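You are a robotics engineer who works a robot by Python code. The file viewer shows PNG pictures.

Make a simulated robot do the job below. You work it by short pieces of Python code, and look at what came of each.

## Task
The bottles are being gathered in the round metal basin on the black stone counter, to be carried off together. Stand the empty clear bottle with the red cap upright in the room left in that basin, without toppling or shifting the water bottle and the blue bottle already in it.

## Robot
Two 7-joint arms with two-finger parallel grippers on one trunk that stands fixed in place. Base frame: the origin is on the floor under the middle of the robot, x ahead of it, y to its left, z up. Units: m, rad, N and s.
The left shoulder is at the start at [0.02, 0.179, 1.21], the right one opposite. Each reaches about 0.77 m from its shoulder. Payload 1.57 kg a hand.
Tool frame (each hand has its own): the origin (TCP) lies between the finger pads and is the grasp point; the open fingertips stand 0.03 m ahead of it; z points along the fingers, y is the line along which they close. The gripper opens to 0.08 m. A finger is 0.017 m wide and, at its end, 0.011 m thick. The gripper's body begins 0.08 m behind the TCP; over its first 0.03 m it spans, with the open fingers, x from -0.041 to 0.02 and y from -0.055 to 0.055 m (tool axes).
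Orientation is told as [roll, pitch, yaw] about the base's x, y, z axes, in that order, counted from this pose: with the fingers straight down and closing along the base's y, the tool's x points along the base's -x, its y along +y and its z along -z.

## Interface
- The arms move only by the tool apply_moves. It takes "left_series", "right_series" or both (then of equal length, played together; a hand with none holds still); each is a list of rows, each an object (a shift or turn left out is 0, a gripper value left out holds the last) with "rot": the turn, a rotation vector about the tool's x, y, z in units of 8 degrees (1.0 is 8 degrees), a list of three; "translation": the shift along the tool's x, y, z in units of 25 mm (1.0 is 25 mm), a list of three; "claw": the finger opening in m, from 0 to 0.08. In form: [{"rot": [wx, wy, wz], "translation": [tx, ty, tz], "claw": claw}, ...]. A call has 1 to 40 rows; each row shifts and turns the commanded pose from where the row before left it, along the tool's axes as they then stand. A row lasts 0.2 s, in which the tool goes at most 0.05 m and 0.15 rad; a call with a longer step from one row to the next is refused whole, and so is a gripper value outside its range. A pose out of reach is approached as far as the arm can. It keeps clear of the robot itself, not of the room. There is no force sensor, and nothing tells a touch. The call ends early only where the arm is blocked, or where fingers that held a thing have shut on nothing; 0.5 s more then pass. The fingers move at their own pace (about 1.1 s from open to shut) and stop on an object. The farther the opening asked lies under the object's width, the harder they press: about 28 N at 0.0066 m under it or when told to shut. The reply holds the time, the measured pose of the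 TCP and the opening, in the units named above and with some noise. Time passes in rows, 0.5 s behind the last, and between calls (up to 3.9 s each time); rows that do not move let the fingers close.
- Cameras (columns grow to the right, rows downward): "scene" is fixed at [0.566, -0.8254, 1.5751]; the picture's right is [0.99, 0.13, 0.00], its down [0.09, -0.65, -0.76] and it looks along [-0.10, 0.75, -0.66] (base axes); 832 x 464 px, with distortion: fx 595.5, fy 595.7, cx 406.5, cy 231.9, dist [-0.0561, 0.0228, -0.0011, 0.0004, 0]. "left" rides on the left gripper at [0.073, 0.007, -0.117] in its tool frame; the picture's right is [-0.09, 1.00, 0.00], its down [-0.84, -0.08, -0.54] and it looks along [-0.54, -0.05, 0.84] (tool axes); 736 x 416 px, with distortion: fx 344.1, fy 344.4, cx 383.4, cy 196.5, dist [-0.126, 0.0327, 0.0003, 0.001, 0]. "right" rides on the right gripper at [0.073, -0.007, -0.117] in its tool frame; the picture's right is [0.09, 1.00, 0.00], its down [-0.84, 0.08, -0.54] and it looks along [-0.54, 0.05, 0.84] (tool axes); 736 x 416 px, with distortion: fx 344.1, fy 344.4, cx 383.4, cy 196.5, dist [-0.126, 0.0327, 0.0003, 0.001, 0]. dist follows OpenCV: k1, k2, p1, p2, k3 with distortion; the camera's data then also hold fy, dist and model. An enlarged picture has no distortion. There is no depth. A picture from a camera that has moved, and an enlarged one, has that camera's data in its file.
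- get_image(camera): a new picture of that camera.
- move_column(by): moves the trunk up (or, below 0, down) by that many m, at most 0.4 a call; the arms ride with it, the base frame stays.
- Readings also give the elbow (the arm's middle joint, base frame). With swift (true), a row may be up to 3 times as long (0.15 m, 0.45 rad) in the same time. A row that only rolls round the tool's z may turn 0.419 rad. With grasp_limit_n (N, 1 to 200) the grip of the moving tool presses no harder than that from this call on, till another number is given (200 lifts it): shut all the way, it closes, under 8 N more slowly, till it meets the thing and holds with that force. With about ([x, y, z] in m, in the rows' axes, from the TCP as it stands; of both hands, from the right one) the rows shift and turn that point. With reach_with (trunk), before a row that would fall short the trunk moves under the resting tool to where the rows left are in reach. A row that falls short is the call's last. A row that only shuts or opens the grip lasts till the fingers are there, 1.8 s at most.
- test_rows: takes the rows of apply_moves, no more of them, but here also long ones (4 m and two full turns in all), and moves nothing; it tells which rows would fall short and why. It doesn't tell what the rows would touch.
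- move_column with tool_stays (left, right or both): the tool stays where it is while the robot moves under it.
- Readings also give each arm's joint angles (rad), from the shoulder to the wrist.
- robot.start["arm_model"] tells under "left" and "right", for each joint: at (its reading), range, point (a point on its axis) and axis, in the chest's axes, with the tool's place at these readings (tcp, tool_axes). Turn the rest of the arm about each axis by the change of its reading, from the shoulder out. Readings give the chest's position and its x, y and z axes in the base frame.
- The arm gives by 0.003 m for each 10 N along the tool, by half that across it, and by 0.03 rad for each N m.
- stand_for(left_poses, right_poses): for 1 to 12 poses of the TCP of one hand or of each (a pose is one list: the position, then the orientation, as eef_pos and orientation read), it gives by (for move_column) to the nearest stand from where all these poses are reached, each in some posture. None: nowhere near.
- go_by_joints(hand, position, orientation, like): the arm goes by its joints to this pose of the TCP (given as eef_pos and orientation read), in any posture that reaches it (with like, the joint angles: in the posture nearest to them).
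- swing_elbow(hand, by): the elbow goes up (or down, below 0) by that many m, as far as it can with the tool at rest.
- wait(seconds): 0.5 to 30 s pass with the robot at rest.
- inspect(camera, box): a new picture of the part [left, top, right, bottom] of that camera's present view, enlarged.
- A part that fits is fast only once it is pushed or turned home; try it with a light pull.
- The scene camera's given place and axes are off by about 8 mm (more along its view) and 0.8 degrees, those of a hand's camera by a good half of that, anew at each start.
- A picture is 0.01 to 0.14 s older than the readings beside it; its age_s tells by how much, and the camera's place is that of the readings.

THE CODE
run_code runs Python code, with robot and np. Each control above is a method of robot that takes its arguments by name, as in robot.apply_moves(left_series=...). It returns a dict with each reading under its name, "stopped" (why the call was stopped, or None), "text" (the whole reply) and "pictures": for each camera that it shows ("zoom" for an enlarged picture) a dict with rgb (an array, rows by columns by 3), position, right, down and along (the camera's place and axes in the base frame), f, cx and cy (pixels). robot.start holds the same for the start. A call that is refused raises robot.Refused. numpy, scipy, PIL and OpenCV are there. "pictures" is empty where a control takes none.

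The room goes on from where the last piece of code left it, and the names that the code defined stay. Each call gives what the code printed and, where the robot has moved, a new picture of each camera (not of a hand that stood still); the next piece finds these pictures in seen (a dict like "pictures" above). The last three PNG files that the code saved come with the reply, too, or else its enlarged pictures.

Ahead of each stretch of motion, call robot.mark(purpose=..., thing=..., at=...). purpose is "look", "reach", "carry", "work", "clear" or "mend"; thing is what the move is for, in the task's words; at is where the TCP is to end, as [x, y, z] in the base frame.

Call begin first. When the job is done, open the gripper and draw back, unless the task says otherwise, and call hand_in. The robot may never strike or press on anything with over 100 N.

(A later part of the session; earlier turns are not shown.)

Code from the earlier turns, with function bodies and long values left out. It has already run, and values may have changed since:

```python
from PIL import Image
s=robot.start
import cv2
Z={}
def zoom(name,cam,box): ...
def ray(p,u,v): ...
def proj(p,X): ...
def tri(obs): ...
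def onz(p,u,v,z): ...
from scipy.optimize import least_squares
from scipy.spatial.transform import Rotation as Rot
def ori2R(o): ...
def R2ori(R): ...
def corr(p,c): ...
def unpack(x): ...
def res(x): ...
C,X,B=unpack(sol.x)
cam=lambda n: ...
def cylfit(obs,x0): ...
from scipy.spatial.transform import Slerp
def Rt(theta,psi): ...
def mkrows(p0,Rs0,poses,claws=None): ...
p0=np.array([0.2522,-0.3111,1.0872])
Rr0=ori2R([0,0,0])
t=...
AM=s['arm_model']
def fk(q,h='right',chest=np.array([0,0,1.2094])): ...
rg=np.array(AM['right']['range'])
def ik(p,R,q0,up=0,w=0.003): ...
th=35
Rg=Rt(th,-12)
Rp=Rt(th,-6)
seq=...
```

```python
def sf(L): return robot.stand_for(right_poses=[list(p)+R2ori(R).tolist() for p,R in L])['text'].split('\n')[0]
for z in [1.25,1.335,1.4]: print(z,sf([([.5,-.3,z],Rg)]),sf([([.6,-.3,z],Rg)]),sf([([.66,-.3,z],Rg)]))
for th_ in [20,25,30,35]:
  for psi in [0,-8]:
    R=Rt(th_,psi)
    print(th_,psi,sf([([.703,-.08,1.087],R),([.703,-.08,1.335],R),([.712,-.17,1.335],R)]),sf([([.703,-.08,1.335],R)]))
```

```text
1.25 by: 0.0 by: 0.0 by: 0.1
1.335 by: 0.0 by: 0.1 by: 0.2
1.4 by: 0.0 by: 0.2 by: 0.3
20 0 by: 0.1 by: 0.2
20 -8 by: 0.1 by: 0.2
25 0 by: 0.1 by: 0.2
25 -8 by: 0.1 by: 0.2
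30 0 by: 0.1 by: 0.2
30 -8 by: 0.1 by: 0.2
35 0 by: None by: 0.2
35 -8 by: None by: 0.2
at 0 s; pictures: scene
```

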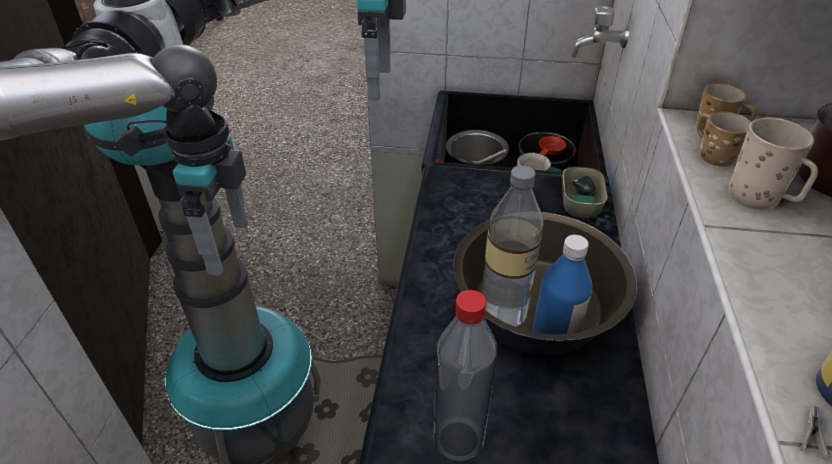

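```python
th=30;Rg=Rt(th,-12);Rp=Rt(th,-8)
capc=np.array([.5715,-.3946,1.084])
pre=capc-0.085*Rg[:,2]
qpre,e,J=ik(pre,Rg,np.array([0.8,1.05,-0.4,1.95,0.8,-1.3,0.6]));print(pre,qpre,e,J[3])
q0=np.array(s['right_joint angles'])
for a in np.linspace(0,1,11):
    p,R,J=fk(q0+(qpre-q0)*a);print(p.round(3),R[:,2].round(2),J[3].round(3),np.linalg.norm(p+.03*R[:,2]-capc).round(3))
```

```text
[ 0.4995 -0.3793  1.1265] [ 0.528   1.242  -0.2636  2.034   0.7149 -1.1699  0.7844] 6.313154870488542e-05 [ 0.0945 -0.4524  1.136 ]
[ 0.253 -0.312  1.088] [ 0. -0. -1.] [ 0.022 -0.451  1.318] 0.33
[ 0.281 -0.323  1.085] [ 0.12 -0.01 -0.99] [ 0.024 -0.458  1.299] 0.297
[ 0.31  -0.333  1.084] [ 0.23 -0.02 -0.97] [ 0.027 -0.463  1.28 ] 0.264
[ 0.337 -0.342  1.085] [ 0.34 -0.03 -0.94] [ 0.032 -0.467  1.26 ] 0.232
[ 0.364 -0.351  1.087] [ 0.43 -0.05 -0.9 ] [ 0.038 -0.47   1.241] 0.2
[ 0.39  -0.359  1.091] [ 0.53 -0.07 -0.85] [ 0.045 -0.47   1.222] 0.17
[ 0.414 -0.365  1.096] [ 0.61 -0.09 -0.79] [ 0.053 -0.47   1.203] 0.142
[ 0.438 -0.371  1.102] [ 0.68 -0.11 -0.72] [ 0.062 -0.468  1.185] 0.115
[ 0.46  -0.375  1.109] [ 0.75 -0.13 -0.65] [ 0.072 -0.464  1.168] 0.091
[ 0.48  -0.378  1.118] [ 0.8  -0.16 -0.58] [ 0.083 -0.459  1.152] 0.07
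[ 0.5   -0.379  1.127] [ 0.85 -0.18 -0.5 ] [ 0.095 -0.452  1.136] 0.055
at 0 s; pictures: none, as the robot has not moved
```

```python
qpre,e,J=ik(pre,Rg,np.array([0.6,1.05,0.0,2.03,0.65,-1.35,0.55]));print(qpre,e,J[3])
robot.mark(purpose='reach',thing='empty clear bottle with the red cap',at=capc.tolist())
r=robot.go_by_joints(hand='right',position=pre.tolist(),orientation=R2ori(Rg).tolist(),like=qpre.tolist())
print(r['text'])
```

```text
[ 0.4486  1.0066 -0.0246  2.0341  0.6416 -1.3301  0.5756] 1.239850533951204e-05 [ 0.1133 -0.4249  1.0809]
time_s: 2.1
left_eef_pos: [0.4017, -0.0081, 1.1762]
left_orientation: [0.0, 0.001, 0.001]
left_finger_gap: 0.0799
left_joint angles: [1.74, 0.213, -1.183, 1.433, 1.689, -2.011, 1.278]
left_elbow: [0.3036, 0.2176, 1.2702]
right_eef_pos: [0.5002, -0.3778, 1.1277]
right_orientation: [-0.006, -1.046, -0.204]
right_finger_gap: 0.08
right_joint angles: [0.679, 1.34, -0.483, 2.033, 0.737, -1.098, 0.878]
right_elbow: [0.0888, -0.4632, 1.1622]
trunk travel left (down, up): [-0.263, 0.307]
chest position: [0.0001, 0.0005, 1.2096]
chest axes: [[1.0, 0.0, 0.0], [0.0, 1.0, 0.0], [0.0, 0.0, 1.0]]
at 2 s; pictures: scene, right
```

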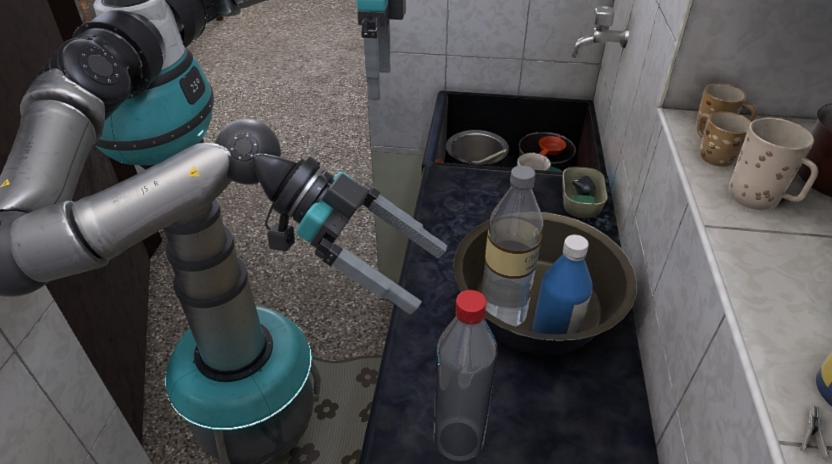

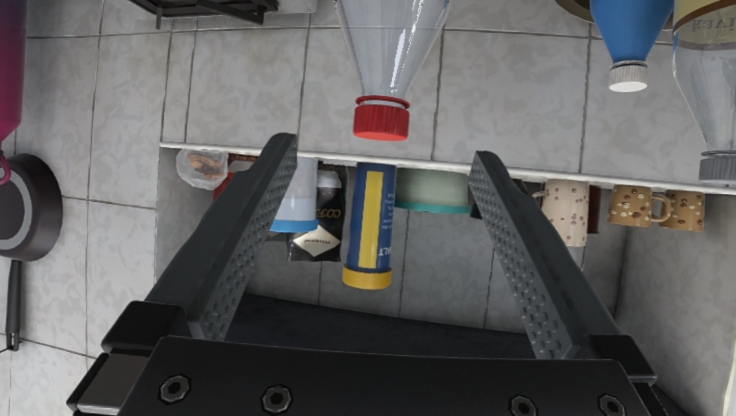

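```python
Z['r_1']=seen['right'];Z['s_1']=seen['scene']
zoom('r_cap','right',[270,70,500,190]);zoom('s_f1','scene',[370,215,510,330])
def circ(c,r_,z,n=60): a=np.linspace(0,2*np.pi,n);return np.c_[c[0]+r_*np.cos(a),c[1]+r_*np.sin(a),np.full(n,z)]
def overlay(n,sets,out=None):
    im=Z[n]['rgb'].copy()
    for S in sets:
        for u,v in proj(cam(n),S):
            if abs(u)<5000 and abs(v)<5000: cv2.circle(im,(int(round(u)),int(round(v))),1,(0,255,0),-1)
    Image.fromarray(im).save((out or n)+'.png')
pm=np.array(r['right_eef_pos']);Rm=ori2R(r['right_orientation'])
tips=np.array([pm+Rm@[x,y,.03] for x in np.linspace(-.0085,.0085,5) for y in (-.04,.04)])
for n in ['r_cap','s_f1']: overlay(n,[circ(capc,.0162,1.094),circ(capc,.0162,1.076),tips])
overlay('r_1',[circ([.629,-.149],.016,1.098,20),circ([.714,-.183],.016,1.009,20)])
up=.12
poses=[(capc,Rg),([.62,-.36,1.31-up],Rg),([.69,-.27,1.335-up],Rg),([.715,-.17,1.335-up],Rp),([.703,-.08,1.335-up],Rp),([.703,-.08,1.21-up],Rp),([.703,-.08,1.087-up],Rp)]
print(robot.test_rows(right_series=mkrows(pre,Rg,poses))['text'])
```

```text
r_cap 3.10 times; it has an f, cx and cy of its own (416, 736, 3) 1066.7 363.3 420.1
s_f1 4.00 times; it has an f, cx and cy of its own (461, 832, 3) 2379.6 281.5 67.5
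every row is in reach
at 2 s; pictures: scene, r_cap.png, s_f1.png, r_1.png
```

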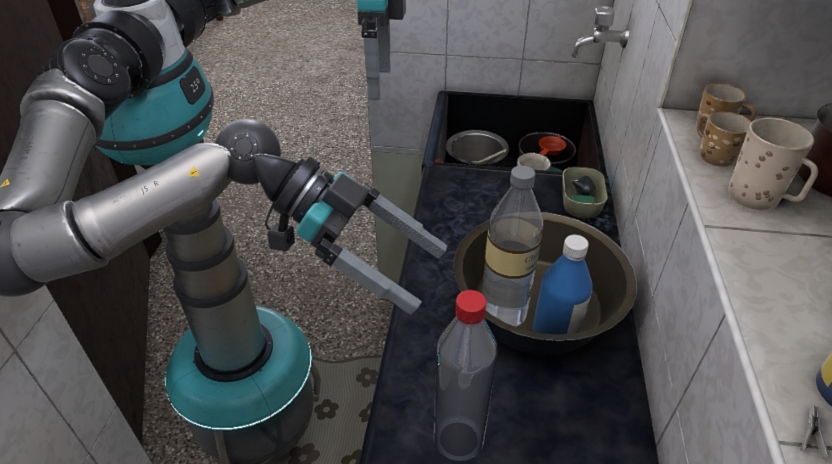

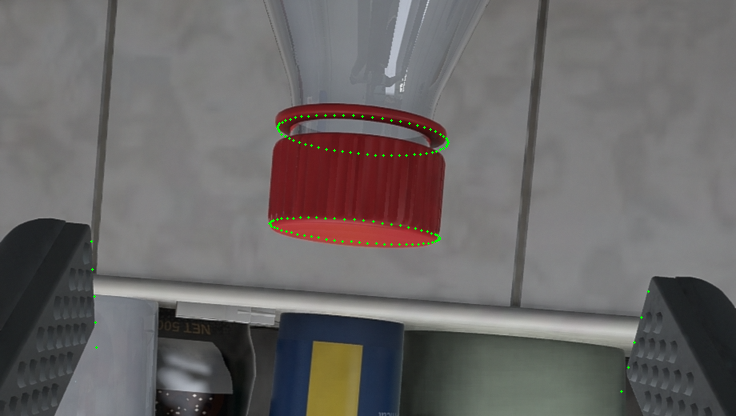

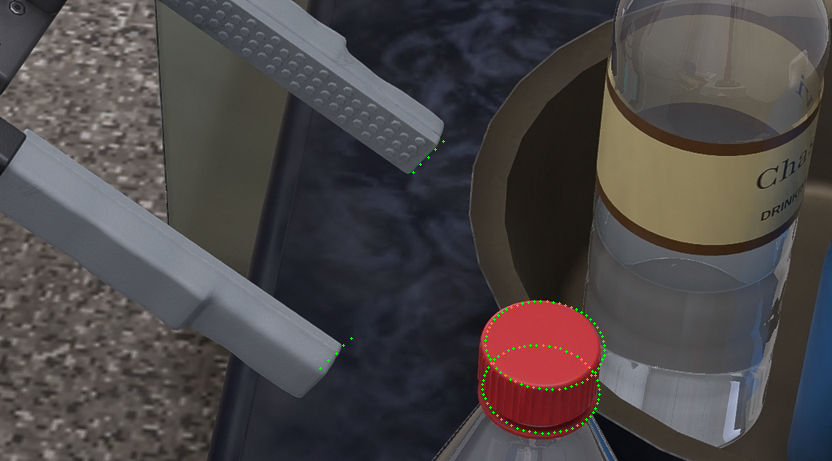

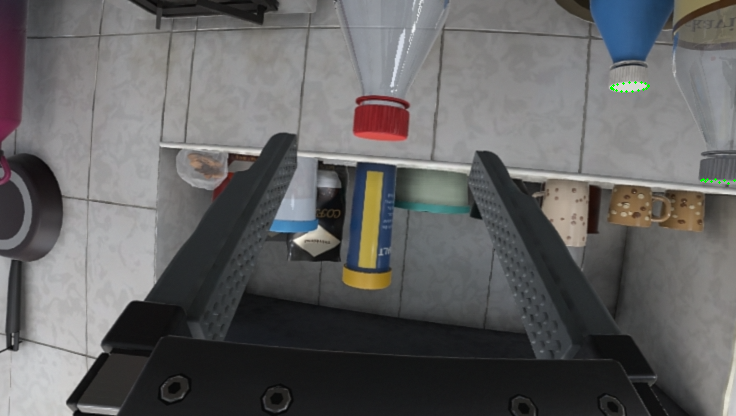

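```python
def ease(n): t=np.arange(1,n+1)/n;return 3*t**2-2*t**3
capc=np.array([.5710,-.3946,1.0845])
g=capc-0.005*Rg[:,2]
sl=Slerp([0,1],Rot.from_matrix([Rm,Rg]))
poses=[(pm+(g-pm)*a,sl(a).as_matrix()) for a in ease(6)]
rows=mkrows(pm,Rm,poses,[.074,.068,.062,.056,.05,.05])
robot.mark(purpose='reach',thing='empty clear bottle with the red cap',at=g.tolist())
r=robot.apply_moves(right_series=rows,grasp_limit_n=20)
e=Rg.T@(np.array(r['right_eef_pos'])-g);print(r['right_eef_pos'],r['right_orientation'],e,r['stopped'])
if abs(e[1])<0.002 and np.linalg.norm(e)<0.004:
    r=robot.apply_moves(right_series=[{'claw':0.0}],grasp_limit_n=20)
print(r['text'])
```

```text
[0.5676, -0.393, 1.0861] [-0.005, -1.048, -0.204] [0.0004 0.0009 0.001 ] None
time_s: 8.9
left_eef_pos: [0.4017, -0.0081, 1.1761]
left_orientation: [0.0, 0.001, 0.001]
left_finger_gap: 0.0799
left_joint angles: [1.74, 0.213, -1.183, 1.433, 1.689, -2.011, 1.278]
left_elbow: [0.3036, 0.2176, 1.2702]
right_eef_pos: [0.5676, -0.3931, 1.0859]
right_orientation: [0.014, -1.046, -0.22]
right_finger_gap: 0.0321
right_joint angles: [0.768, 1.096, -0.56, 1.712, 0.648, -1.004, 0.698]
right_elbow: [0.1374, -0.4305, 1.121]
right joints allow a turn about the tool's z of: [5.236, -4.014]
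trunk travel left (down, up): [-0.263, 0.307]
chest position: [0.0001, 0.0005, 1.2096]
chest axes: [[1.0, 0.0, 0.0], [0.0, 1.0, 0.0], [0.0, 0.0, 1.0]]
at 9 s; pictures: scene, right
```

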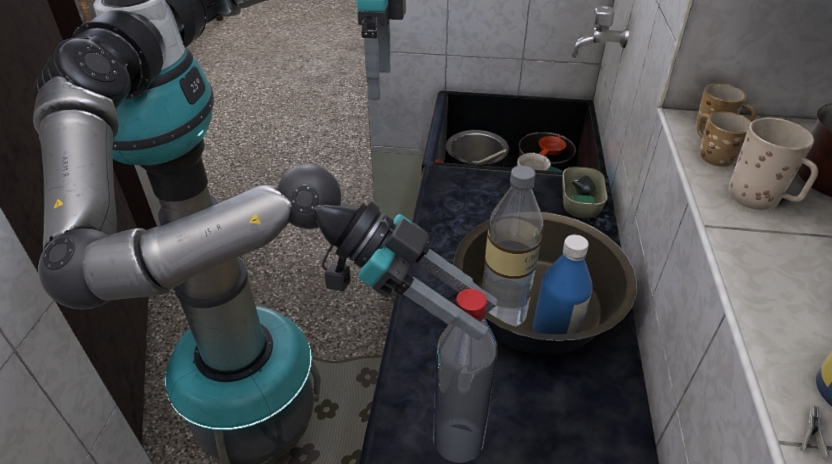

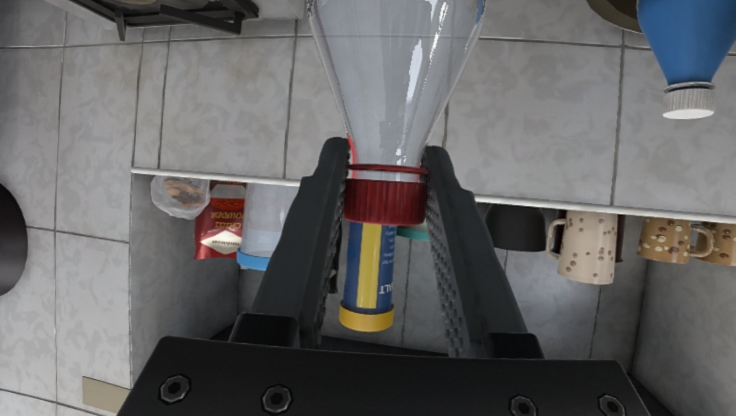

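```python
zoom('s_bot2','scene',[400,280,530,464]);zoom('l_bot2','left',[10,150,230,345])
for n in ['s_bot2','l_bot2']: overlay(n,[circ(capc,.0162,1.094,30),circ([.572,-.3947],.036,.815),circ([.572,-.3947],.036,1.0)])
```

```text
s_bot2 2.47 times; it has an f, cx and cy of its own (461, 832, 3) 1470.7 269.9 -119.0
l_bot2 1.88 times; it has an f, cx and cy of its own (416, 736, 3) 645.3 834.8 99.2
at 12 s; pictures: s_bot2.png, l_bot2.png
```

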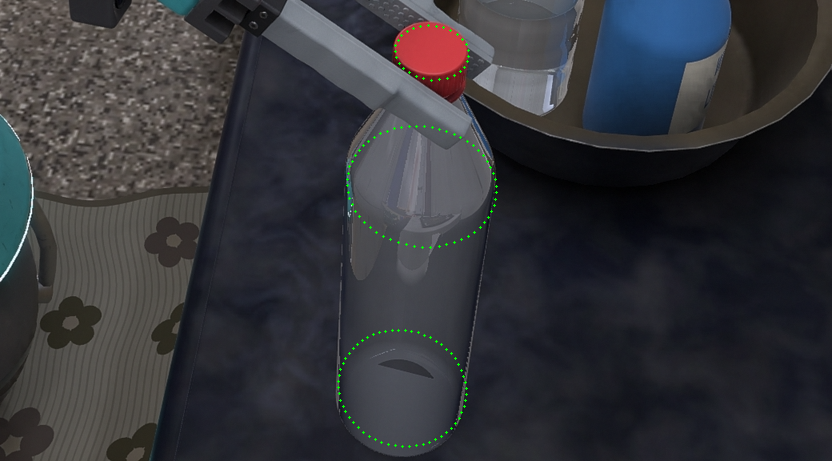

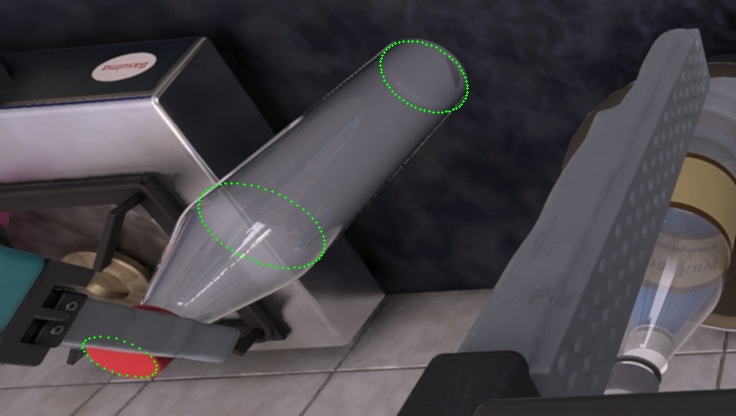

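```python
robot.mark(purpose='carry',thing='empty clear bottle with the red cap',at=[0.700,-0.080,1.089])
r=robot.move_column(by=0.12);print(r['text'])
zoom('s_bot3','scene',[400,200,540,430]);zoom('l_bot3','left',[10,150,230,345]);
```

```text
time_s: 14.5
left_eef_pos: [0.4017, -0.0085, 1.2956]
left_orientation: [0.0, 0.001, 0.001]
left_finger_gap: 0.0799
left_joint angles: [1.738, 0.211, -1.182, 1.429, 1.686, -2.011, 1.276]
left_elbow: [0.3034, 0.2138, 1.388]
right_eef_pos: [0.568, -0.3945, 1.2052]
right_orientation: [0.013, -1.044, -0.218]
right_finger_gap: 0.0321
right_joint angles: [0.768, 1.098, -0.564, 1.714, 0.649, -1.002, 0.7]
right_elbow: [0.1387, -0.4319, 1.2411]
trunk travel left (down, up): [-0.383, 0.187]
chest position: [0.0014, 0.0001, 1.3292]
chest axes: [[1.0, 0.0, -0.0002], [0.0, 1.0, 0.0001], [0.0002, -0.0001, 1.0]]
s_bot3 1.99 times; it has an f, cx and cy of its own (461, 832, 3) 1183.3 288.5 63.4
l_bot3 1.88 times; it has an f, cx and cy of its own (416, 736, 3) 645.3 834.8 99.2
at 16 s; pictures: scene, right, left, s_bot3.png, l_bot3.png
```

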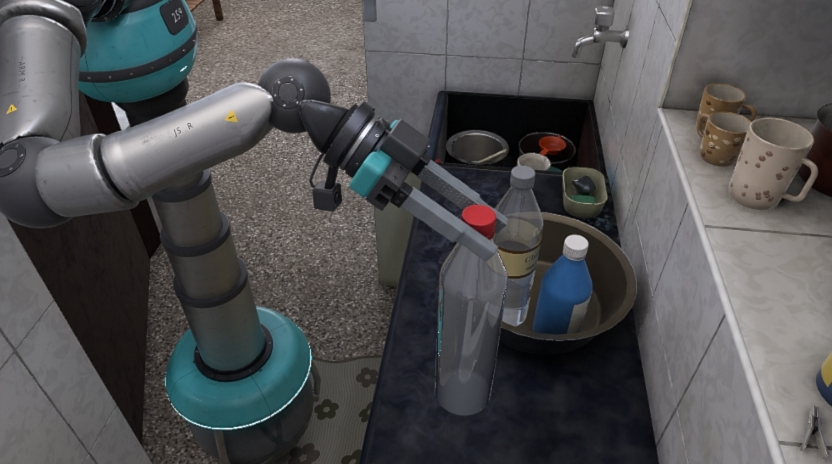

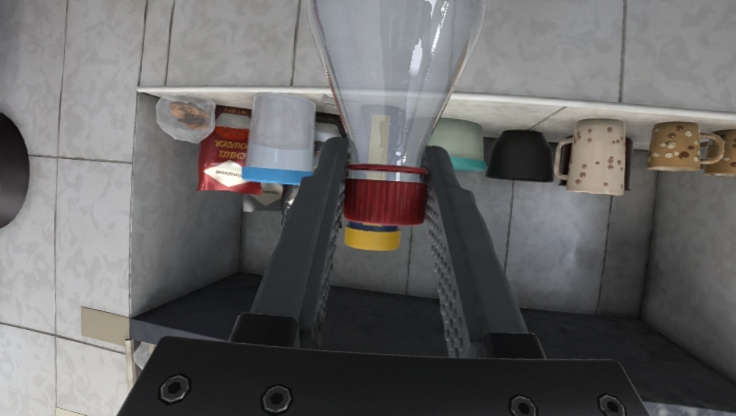

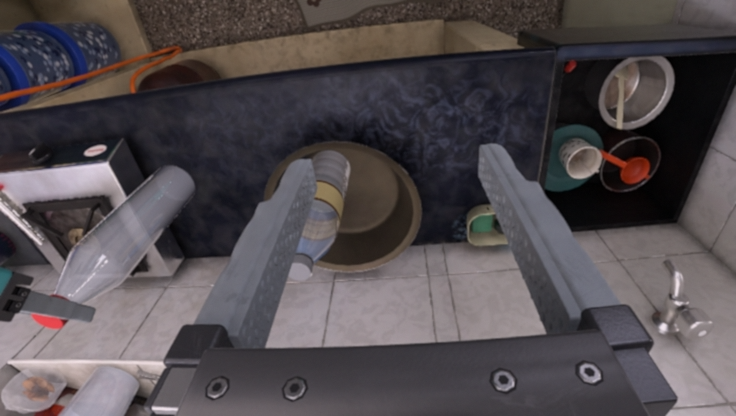

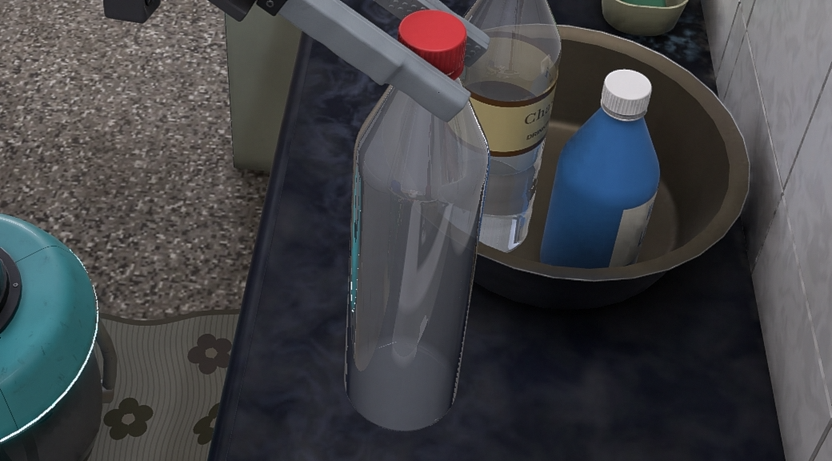

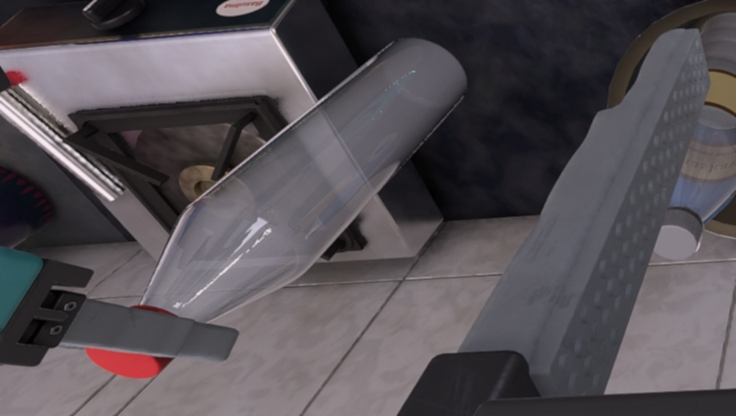

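```python
from scipy.interpolate import CubicSpline
pm=np.array(r['right_eef_pos']);Rm=ori2R(r['right_orientation'])
def axisfit(obs,ztop,x0):
    def f(x):
        a=np.array([x[0],x[1],ztop]);b=np.array([x[2],x[3],ztop-.2835]);ax=(a-b)/np.linalg.norm(a-b);out=[]
        for p,u,v in obs:
            o,d=ray(p,u,v);n=np.cross(d,ax);n/=np.linalg.norm(n);out.append(abs(n@(a-o))-.0361)
        return out
    so=least_squares(f,x0);return so.x,so.fun
ax,f_=axisfit([(cam('s_bot3'),*p) for p in [(345,380),(457,385),(353,185),(486,185)]]+[(cam('l_bot3'),*p) for p in [(380,53),(459,107),(192,204),(302,273)]],pm[2],[.572,-.395,.572,-.395]);print(ax,f_)
def prof(z,kind):
    if kind=='w': return np.interp(z,[.8,1.025,1.072,1.099],[.040,.040,.0165,.0165])
    return np.interp(z,[.8,.945,.988,1.012],[.0385,.0385,.0165,.0165])
def clear(c,zb):
    out=[]
    for k,cc,top in [('w',[.629,-.149],1.099),('b',[.7145,-.183],1.012)]:
        z=np.linspace(.8,top,80);dr=np.linalg.norm(c-np.array(cc))-.036-prof(z,k)
        out.append(np.min(np.hypot(np.maximum(dr,0),np.maximum(zb-z,0))))
    return np.array(out)
W=np.array([pm,[.612,-.362,1.288],[.678,-.29,1.337],[.714,-.19,1.35],[.712,-.115,1.342],[.701,-.081,1.30],[.699,-.078,1.25]])
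u=np.r_[0,np.cumsum(np.linalg.norm(np.diff(W,axis=0),axis=1))]
cs=CubicSpline(u,W,bc_type=('natural',(1,np.array([0,0,-1.]))))
D=np.r_[cs(np.linspace(0,u[-1],300)),np.linspace(W[-1],[.699,-.078,1.108],100)[1:]]
L=np.r_[0,np.cumsum(np.linalg.norm(np.diff(D,axis=0),axis=1))]
v=np.interp(np.arange(30),[0,3,10,15,25,29],[.3,1.3,1.3,.85,.75,.25]);sL=np.cumsum(v)/v.sum()*L[-1]
path=np.stack([np.interp(sL,L,D[:,i]) for i in range(3)],1)
for p in path: print(p,clear(p[:2]+[.004,-.001],p[2]-.2835))
zoom('l_basin3','left',[240,125,440,290])
overlay('l_basin3',[circ(B,B[3],B[2]),circ(B,.105,.805),circ([.703,-.079],.036,.805),circ([.629,-.149],.04,.815)])
```

```text
[ 0.5705 -0.3924  0.5704 -0.3916] [-0.0001 -0.     -0.0002 -0.0005  0.0002  0.0001 -0.0015 -0.0012]
[ 0.5707 -0.3927  1.2115] [0.1746 0.1784]
[ 0.5765 -0.3888  1.2249] [0.1697 0.1719]
[ 0.5857 -0.3824  1.2449] [0.1617 0.1624]
[ 0.5996 -0.3721  1.2704] [0.1495 0.1515]
[ 0.616  -0.3586  1.2927] [0.1348 0.1413]
[ 0.6345 -0.3416  1.3105] [0.1179 0.1252]
[ 0.6537 -0.3217  1.3241] [0.1015 0.1024]
[ 0.6719 -0.2989  1.3341] [0.0864 0.0805]
[ 0.6878 -0.2735  1.3411] [0.0721 0.0618]
[ 0.7004 -0.2457  1.3454] [0.0589 0.0514]
[ 0.7093 -0.2163  1.3482] [0.0468 0.0527]
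[ 0.7142 -0.1881  1.3501] [0.0381 0.0546]
[ 0.7159 -0.1616  1.3513] [0.0334 0.0558]
[ 0.7151 -0.1373  1.3495] [0.0316 0.054 ]
[ 0.7123 -0.1163  1.3427] [0.0304 0.049 ]
[ 0.7082 -0.1003  1.3312] [0.028  0.0462]
[ 0.704  -0.0881  1.3161] [0.0248 0.0464]
[ 0.7008 -0.0805  1.2983] [0.0255 0.0495]
[ 0.6993 -0.0779  1.2791] [0.0262 0.05  ]
[ 0.699  -0.0779  1.2599] [0.026  0.0412]
[ 0.699  -0.078   1.2409] [0.0259 0.0326]
[ 0.699  -0.078   1.2222] [0.0259 0.0301]
[ 0.699  -0.078   1.2036] [0.0259 0.0301]
[ 0.699  -0.078   1.1854] [0.0259 0.0301]
[ 0.699  -0.078   1.1673] [0.0259 0.0301]
[ 0.699  -0.078   1.1495] [0.0259 0.0301]
[ 0.699  -0.078   1.1347] [0.0259 0.0301]
[ 0.699  -0.078   1.1228] [0.0259 0.0301]
[ 0.699  -0.078   1.1139] [0.0259 0.0301]
[ 0.699 -0.078  1.108] [0.0259 0.0301]
l_basin3 2.45 times; it has an f, cx and cy of its own (416, 736, 3) 842.2 479.1 180.0
at 18 s; pictures: l_basin3.png
```

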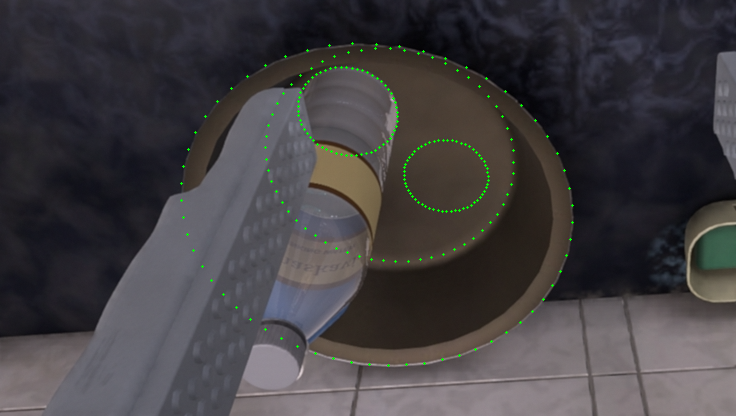

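```python
fw=np.array([np.cos(np.radians(-12)),np.sin(np.radians(-12)),0])
Rend=Rot.from_euler('z',4,degrees=True).as_matrix()@Rot.from_rotvec(fw*np.radians(1.1)).as_matrix()@Rm
sl=Slerp([0,1],Rot.from_matrix([Rm,Rend]))
poses=[(p,sl(min(1,(i+1)/12)).as_matrix()) for i,p in enumerate(path)]
rows=mkrows(pm,Rm,poses)
t=robot.test_rows(right_series=mkrows(pm,Rm,poses+[([.699,-.078,1.085],Rend)]));print(t['text'])
if 'every row is in reach' in t['text']:
    robot.mark(purpose='carry',thing='empty clear bottle with the red cap',at=[0.699,-0.078,1.089])
    r=robot.apply_moves(right_series=rows);print(r['text'])
    zoom('l_basin4','left',[270,135,440,300]);zoom('s_basin4','scene',[450,110,660,350])
```

```text
every row is in reach
time_s: 26.8
left_eef_pos: [0.4004, -0.0083, 1.2947]
left_orientation: [0.0, 0.001, 0.001]
left_finger_gap: 0.0799
left_joint angles: [1.742, 0.213, -1.183, 1.431, 1.691, -2.009, 1.278]
left_elbow: [0.3056, 0.2138, 1.3895]
right_eef_pos: [0.6991, -0.0786, 1.1069]
right_orientation: [0.031, -1.043, -0.167]
right_finger_gap: 0.0321
right_joint angles: [1.093, 0.127, -0.981, 0.923, 0.065, -0.941, 1.019]
right_elbow: [0.2849, -0.1928, 1.2078]
right joints allow a turn about the tool's z of: [2.618, -4.887]
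trunk travel left (down, up): [-0.383, 0.187]
chest position: [0.0013, 0.0003, 1.3291]
chest axes: [[1.0, 0.0, -0.0001], [0.0, 1.0, 0.0], [0.0001, 0.0, 1.0]]
l_basin4 2.47 times; it has an f, cx and cy of its own (416, 736, 3) 848.5 440.7 154.3
s_basin4 1.90 times; it has an f, cx and cy of its own (461, 832, 3) 1131.0 131.1 233.6
at 28 s; pictures: scene, right, l_basin4.png, s_basin4.png
```

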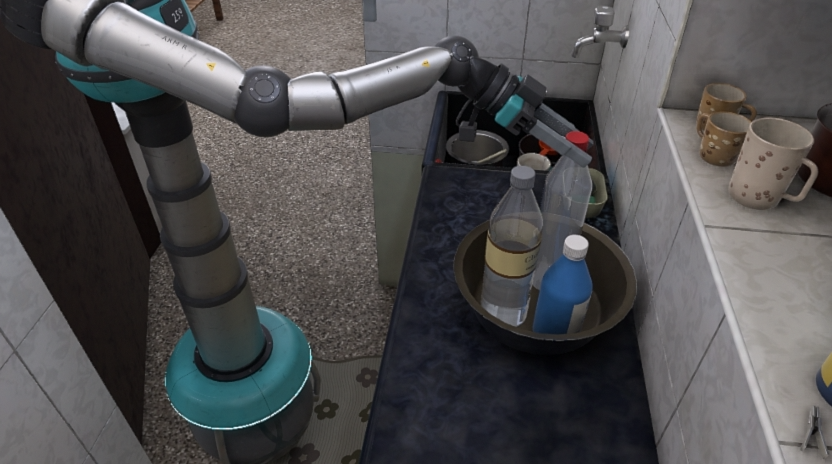

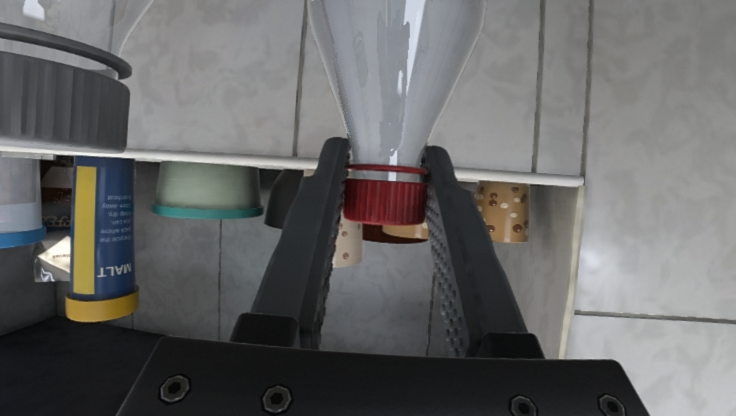

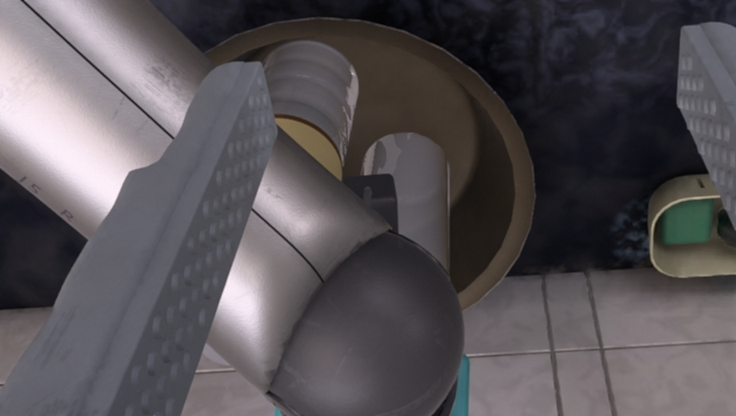

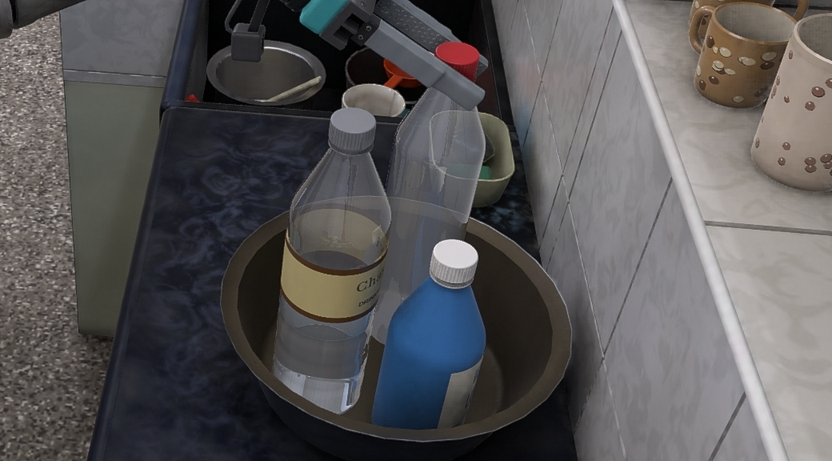

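```python
pm=np.array(r['right_eef_pos']);Rm=ori2R(r['right_orientation'])
zoom('r_cap4','right',[300,120,470,240])
goal=np.array([pm[0],pm[1],1.0875])
robot.mark(purpose='carry',thing='empty clear bottle with the red cap',at=goal.tolist())
r=robot.apply_moves(right_series=mkrows(pm,Rm,[(pm+(goal-pm)*a,Rm) for a in [.25,.55,.78,.92,1]]));print(r['text'])
zoom('r_cap5','right',[300,120,470,240])
zoom('l_basin5','left',[300,145,410,240]);zoom('s_basin5','scene',[450,110,660,350])
Image.fromarray(np.hstack([Z['r_cap4']['rgb'][:,150:580],Z['r_cap5']['rgb'][:,150:580]])).save('cmp.png')
```

```text
r_cap4 3.43 times; it has an f, cx and cy of its own (416, 736, 3) 1179.4 362.5 265.7
time_s: 31.7
left_eef_pos: [0.4002, -0.0082, 1.2948]
left_orientation: [0.0, 0.001, 0.001]
left_finger_gap: 0.0799
left_joint angles: [1.742, 0.213, -1.183, 1.431, 1.691, -2.009, 1.278]
left_elbow: [0.3056, 0.2138, 1.3895]
right_eef_pos: [0.6997, -0.0772, 1.0889]
right_orientation: [0.03, -1.046, -0.167]
right_finger_gap: 0.0321
right_joint angles: [1.075, 0.11, -0.984, 0.873, 0.031, -0.892, 1.045]
right_elbow: [0.2839, -0.1868, 1.2055]
right joints allow a turn about the tool's z of: [2.618, -4.887]
trunk travel left (down, up): [-0.383, 0.187]
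chest position: [0.0011, 0.0004, 1.3292]
chest axes: [[1.0, 0.0, 0.0001], [0.0, 1.0, -0.0001], [-0.0001, 0.0001, 1.0]]
r_cap5 3.43 times; it has an f, cx and cy of its own (416, 736, 3) 1179.4 362.5 265.7
l_basin5 4.34 times; it has an f, cx and cy of its own (416, 736, 3) 1493.9 492.9 225.6
s_basin5 1.90 times; it has an f, cx and cy of its own (461, 832, 3) 1131.0 131.1 233.6
at 34 s; pictures: scene, right, l_basin5.png, s_basin5.png, cmp.png
```

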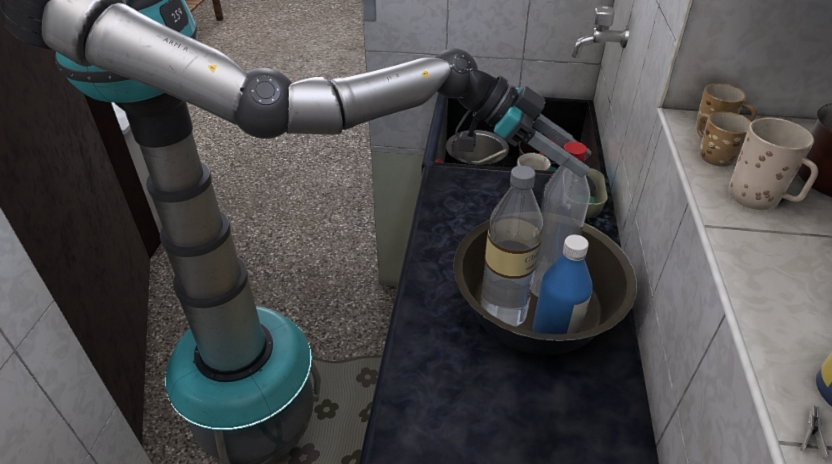

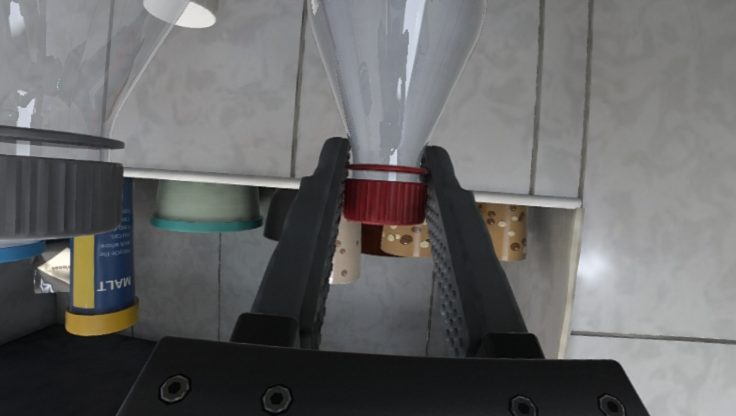

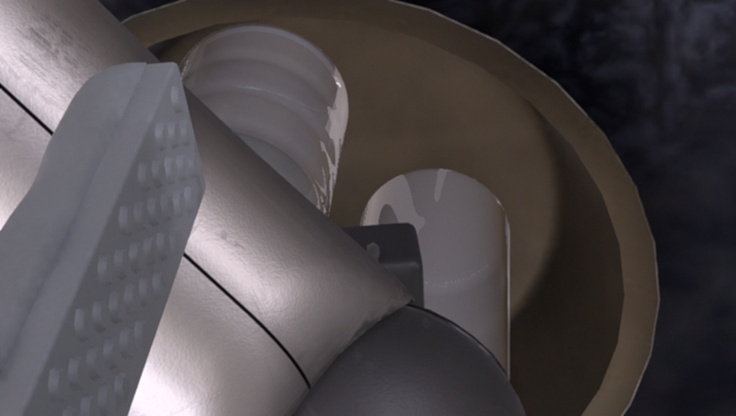

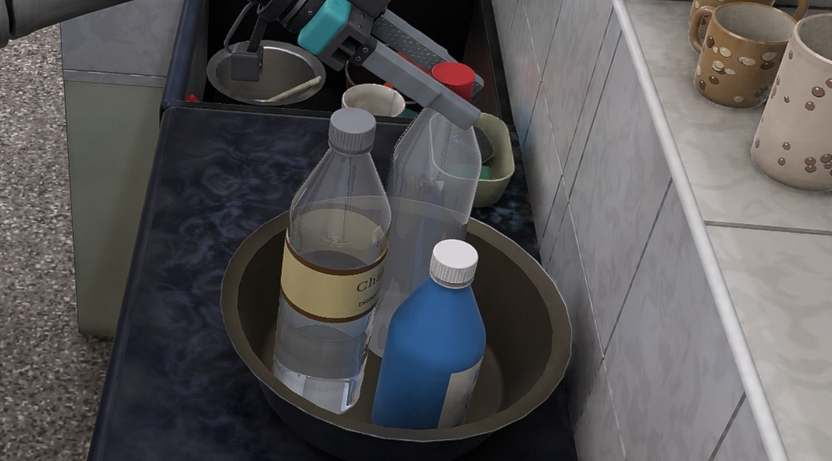

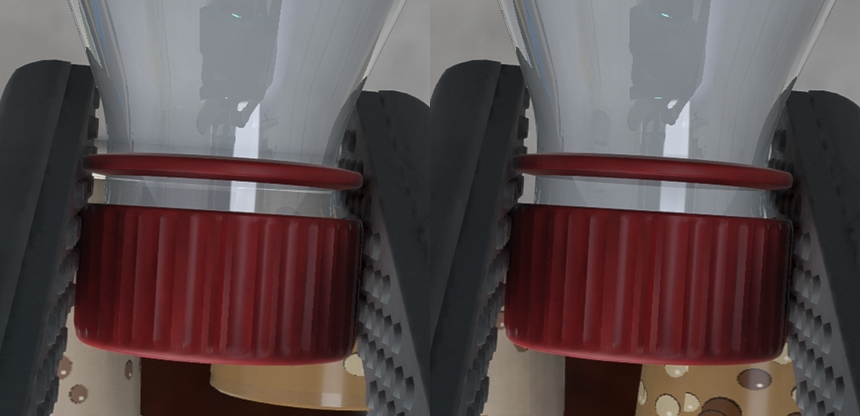

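```python
a=Z['r_cap4']['rgb'].astype(np.float32);b=Z['r_cap5']['rgb'].astype(np.float32)
ra=(a[...,0]-a[...,1]);rb=(b[...,0]-b[...,1])
for im in (ra,rb):
    w=np.clip(im[140:195,300:450]-15,0,None);print('ring row',(w.sum(1)@np.arange(140,195))/w.sum())
zoom('s_base6','scene',[505,240,605,320])
overlay('l_basin5',[circ([.703,-.078],.036,.816),circ(B,.105,.806)])
```

```text
ring row 169.05175645346827
ring row 169.1056919994038
s_base6 5.72 times; it has an f, cx and cy of its own (461, 832, 3) 3403.7 -437.4 -46.7
at 36 s; pictures: s_base6.png, l_basin5.png
```

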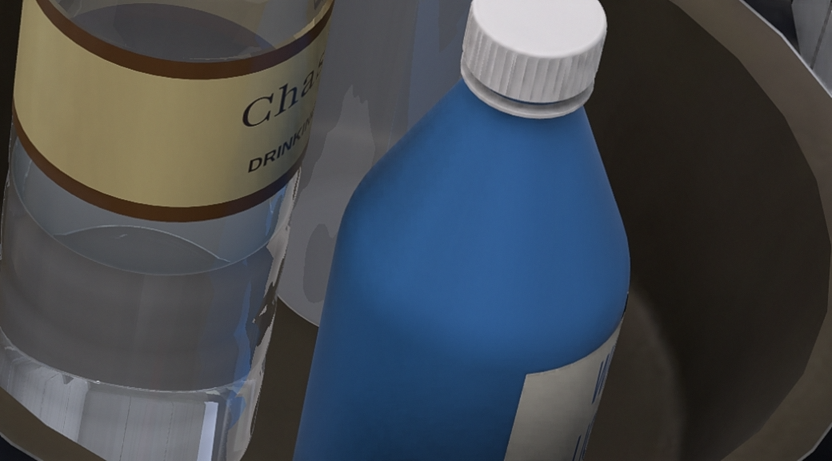

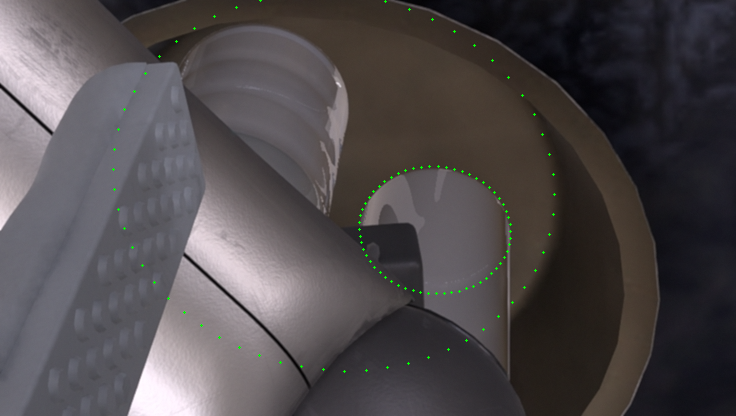

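```python
pm=np.array(r['right_eef_pos']);Rm=ori2R(r['right_orientation'])
goal=pm-[0,0,.0025]
robot.mark(purpose='carry',thing='empty clear bottle with the red cap',at=goal.tolist())
r=robot.apply_moves(right_series=mkrows(pm,Rm,[(pm+(goal-pm)*a,Rm) for a in [.6,1]]));print(r['right_eef_pos'],r['right_orientation'],r['stopped'])
robot.mark(purpose='clear',thing='empty clear bottle with the red cap',at=goal.tolist())
r=robot.apply_moves(right_series=[{'claw':0.058}]);print(r['text'])
zoom('l_basin7','left',[300,145,410,240]);zoom('s_basin7','scene',[450,110,660,350]);
```

```text
[0.7001, -0.0773, 1.0888] [0.03, -1.046, -0.167] None
time_s: 38.0
left_eef_pos: [0.4014, -0.0084, 1.296]
left_orientation: [0.0, 0.001, 0.001]
left_finger_gap: 0.0799
left_joint angles: [1.742, 0.213, -1.183, 1.431, 1.691, -2.011, 1.278]
left_elbow: [0.3056, 0.2138, 1.3895]
right_eef_pos: [0.6999, -0.0773, 1.0862]
right_orientation: [0.047, -1.044, -0.183]
right_finger_gap: 0.0581
right_joint angles: [1.072, 0.108, -0.981, 0.862, 0.033, -0.88, 1.049]
right_elbow: [0.2833, -0.1865, 1.2032]
right joints allow a turn about the tool's z of: [2.618, -4.887]
trunk travel left (down, up): [-0.383, 0.187]
chest position: [-0.0006, -0.0005, 1.3286]
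chest axes: [[1.0, 0.0, -0.0001], [0.0, 1.0, 0.0], [0.0001, 0.0, 1.0]]
l_basin7 4.34 times; it has an f, cx and cy of its own (416, 736, 3) 1493.9 492.9 225.6
s_basin7 1.90 times; it has an f, cx and cy of its own (461, 832, 3) 1131.0 131.1 233.6
at 38 s; pictures: scene, right, l_basin7.png, s_basin7.png
```

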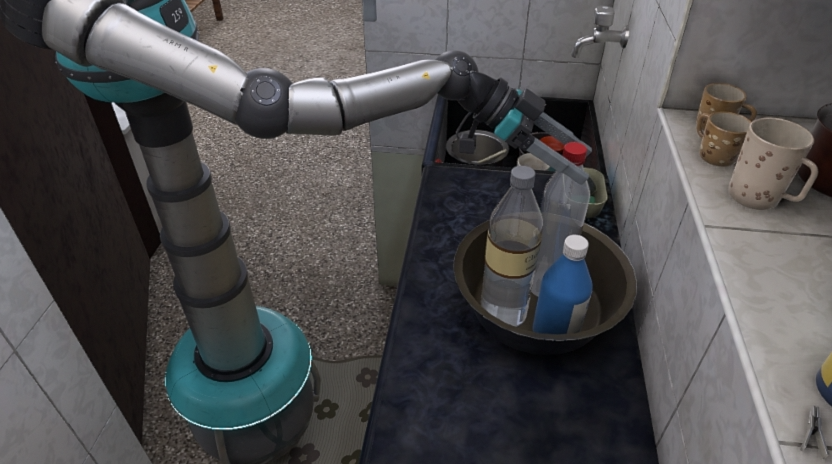

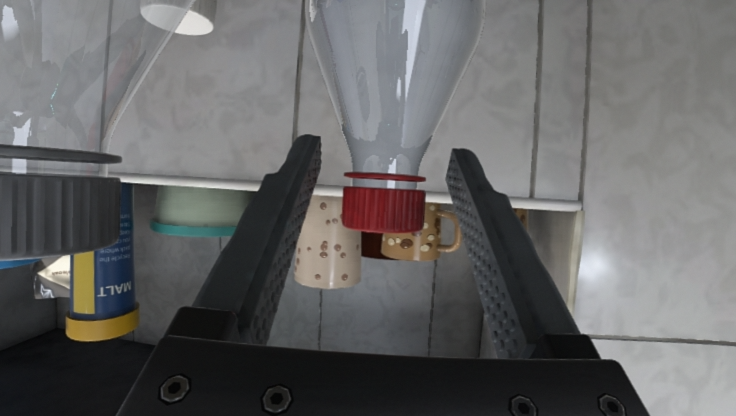

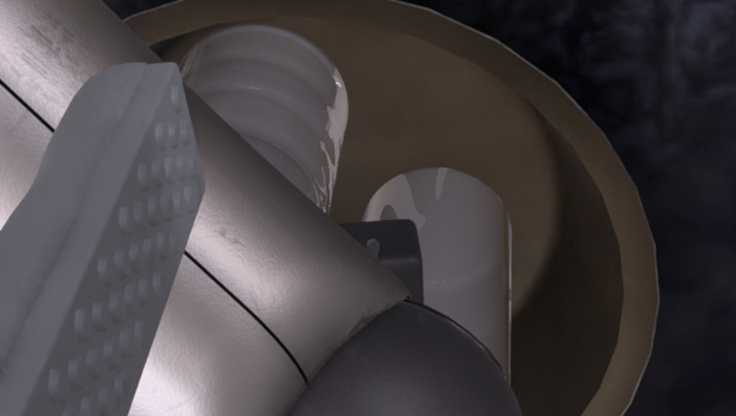

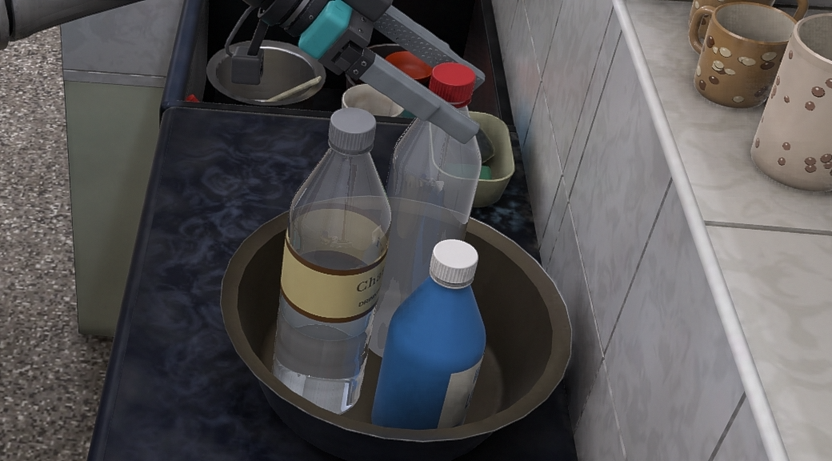

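```python
pm=np.array(r['right_eef_pos']);Rm=ori2R(r['right_orientation'])
W=np.array([pm,pm+[-.002,0,.035],[.695,-.083,1.16],[.683,-.125,1.198],[.645,-.20,1.215],[.59,-.27,1.22]])
u=np.r_[0,np.cumsum(np.linalg.norm(np.diff(W,axis=0),axis=1))]
cs=CubicSpline(u,W,bc_type='natural');path=cs(ease(13)*u[-1])
q=np.array(r['right_joint angles']);ok=True
LF=np.array([[.41,-.06,z] for z in np.linspace(1.265,1.38,8)])
for p in path:
    q,e,J=ik(p,Rm,q,.12);F=np.linspace(J[3],J[5],30)
    d=np.linalg.norm(F[:,None]-LF[None],axis=2).min();print(p,round(d,3));ok&=d>0.052
claws=[None if p[2]<1.16 else min(.08,.058+(p[2]-1.15)*.5) for p in path]
rows=mkrows(pm,Rm,[(p,Rm) for p in path],claws)
t=robot.test_rows(right_series=rows);print(t['text'],ok)
if ok and 'every row is in reach' in t['text']:
    robot.mark(purpose='clear',thing='empty clear bottle with the red cap',at=path[-1].tolist())
    r=robot.apply_moves(right_series=rows);print(r['text'])
    zoom('l_end','left',[240,125,440,300]);zoom('s_end','scene',[440,195,650,360])
    Image.fromarray(np.clip(np.abs(Z['s_end']['rgb'].astype(int)-Z['s_basin']['rgb'].astype(int))*3,0,255).astype(np.uint8)).save('diff.png')
```

```text
[ 0.6996 -0.0773  1.0913] 0.082
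[ 0.6988 -0.0772  1.1056] 0.074
[ 0.6975 -0.0774  1.1278] 0.064
[ 0.6955 -0.0813  1.1554] 0.059
[ 0.6908 -0.0988  1.1811] 0.069
[ 0.6819 -0.1283  1.1995] 0.089
[ 0.6684 -0.1598  1.2096] 0.107
[ 0.6516 -0.1897  1.2141] 0.123
[ 0.6336 -0.2162  1.2163] 0.14
[ 0.6166 -0.2381  1.2179] 0.157
[ 0.6027 -0.2551  1.2191] 0.172
[ 0.5934 -0.2661  1.2198] 0.183
[ 0.59 -0.27  1.22] 0.187
every row is in reach True
time_s: 41.0
left_eef_pos: [0.4013, -0.0084, 1.296]
left_orientation: [0.0, 0.001, 0.001]
left_finger_gap: 0.0799
left_joint angles: [1.742, 0.211, -1.183, 1.429, 1.691, -2.011, 1.278]
left_elbow: [0.3056, 0.2138, 1.3895]
right_eef_pos: [0.5883, -0.2718, 1.2195]
right_orientation: [0.047, -1.044, -0.183]
right_finger_gap: 0.0802
right_joint angles: [0.967, 0.873, -0.747, 1.787, 0.51, -1.206, 0.836]
right_elbow: [0.1971, -0.39, 1.2309]
right joints allow a turn about the tool's z of: [3.491, -4.712]
trunk travel left (down, up): [-0.383, 0.187]
chest position: [-0.0007, -0.0005, 1.3283]
chest axes: [[1.0, 0.0, 0.0], [0.0, 1.0, 0.0], [0.0, 0.0, 1.0]]
l_end 2.30 times; it has an f, cx and cy of its own (416, 736, 3) 793.0 472.9 169.4
s_end 2.76 times; it has an f, cx and cy of its own (461, 832, 3) 1645.4 29.5 102.4
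at 41 s; pictures: scene, right, l_end.png, s_end.png, diff.png
```

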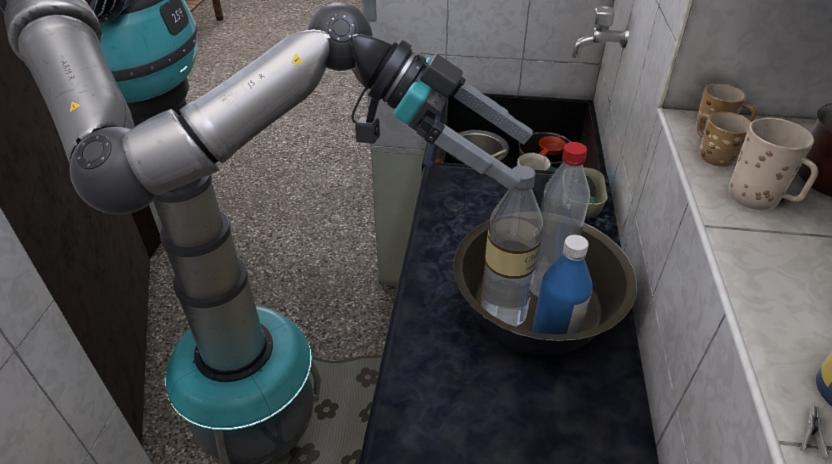

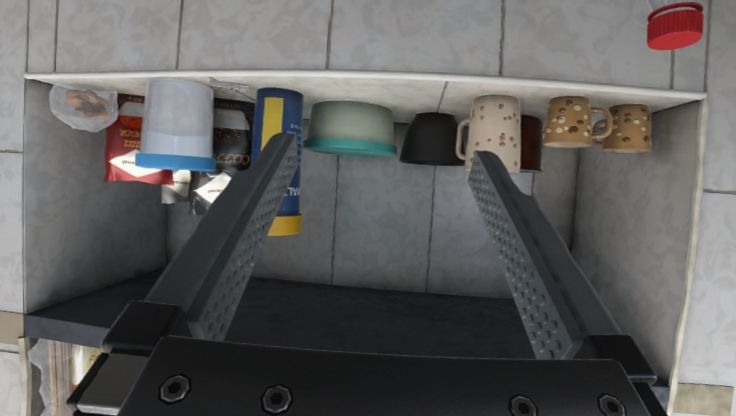

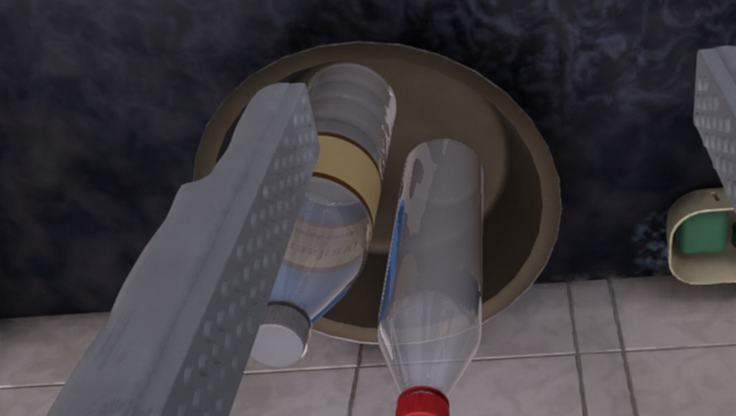

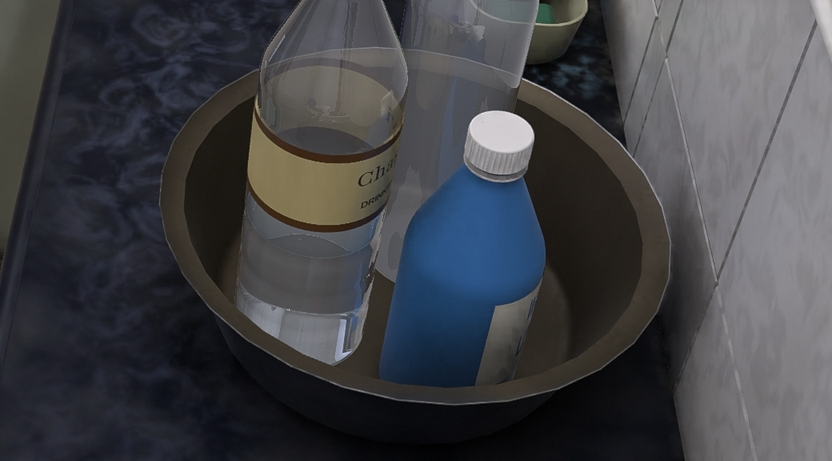

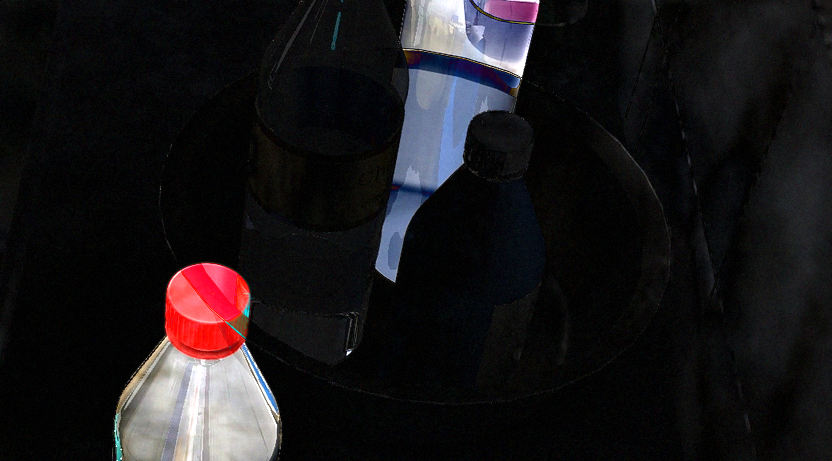

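Request:
hand_in()

```text
Handed in.
```

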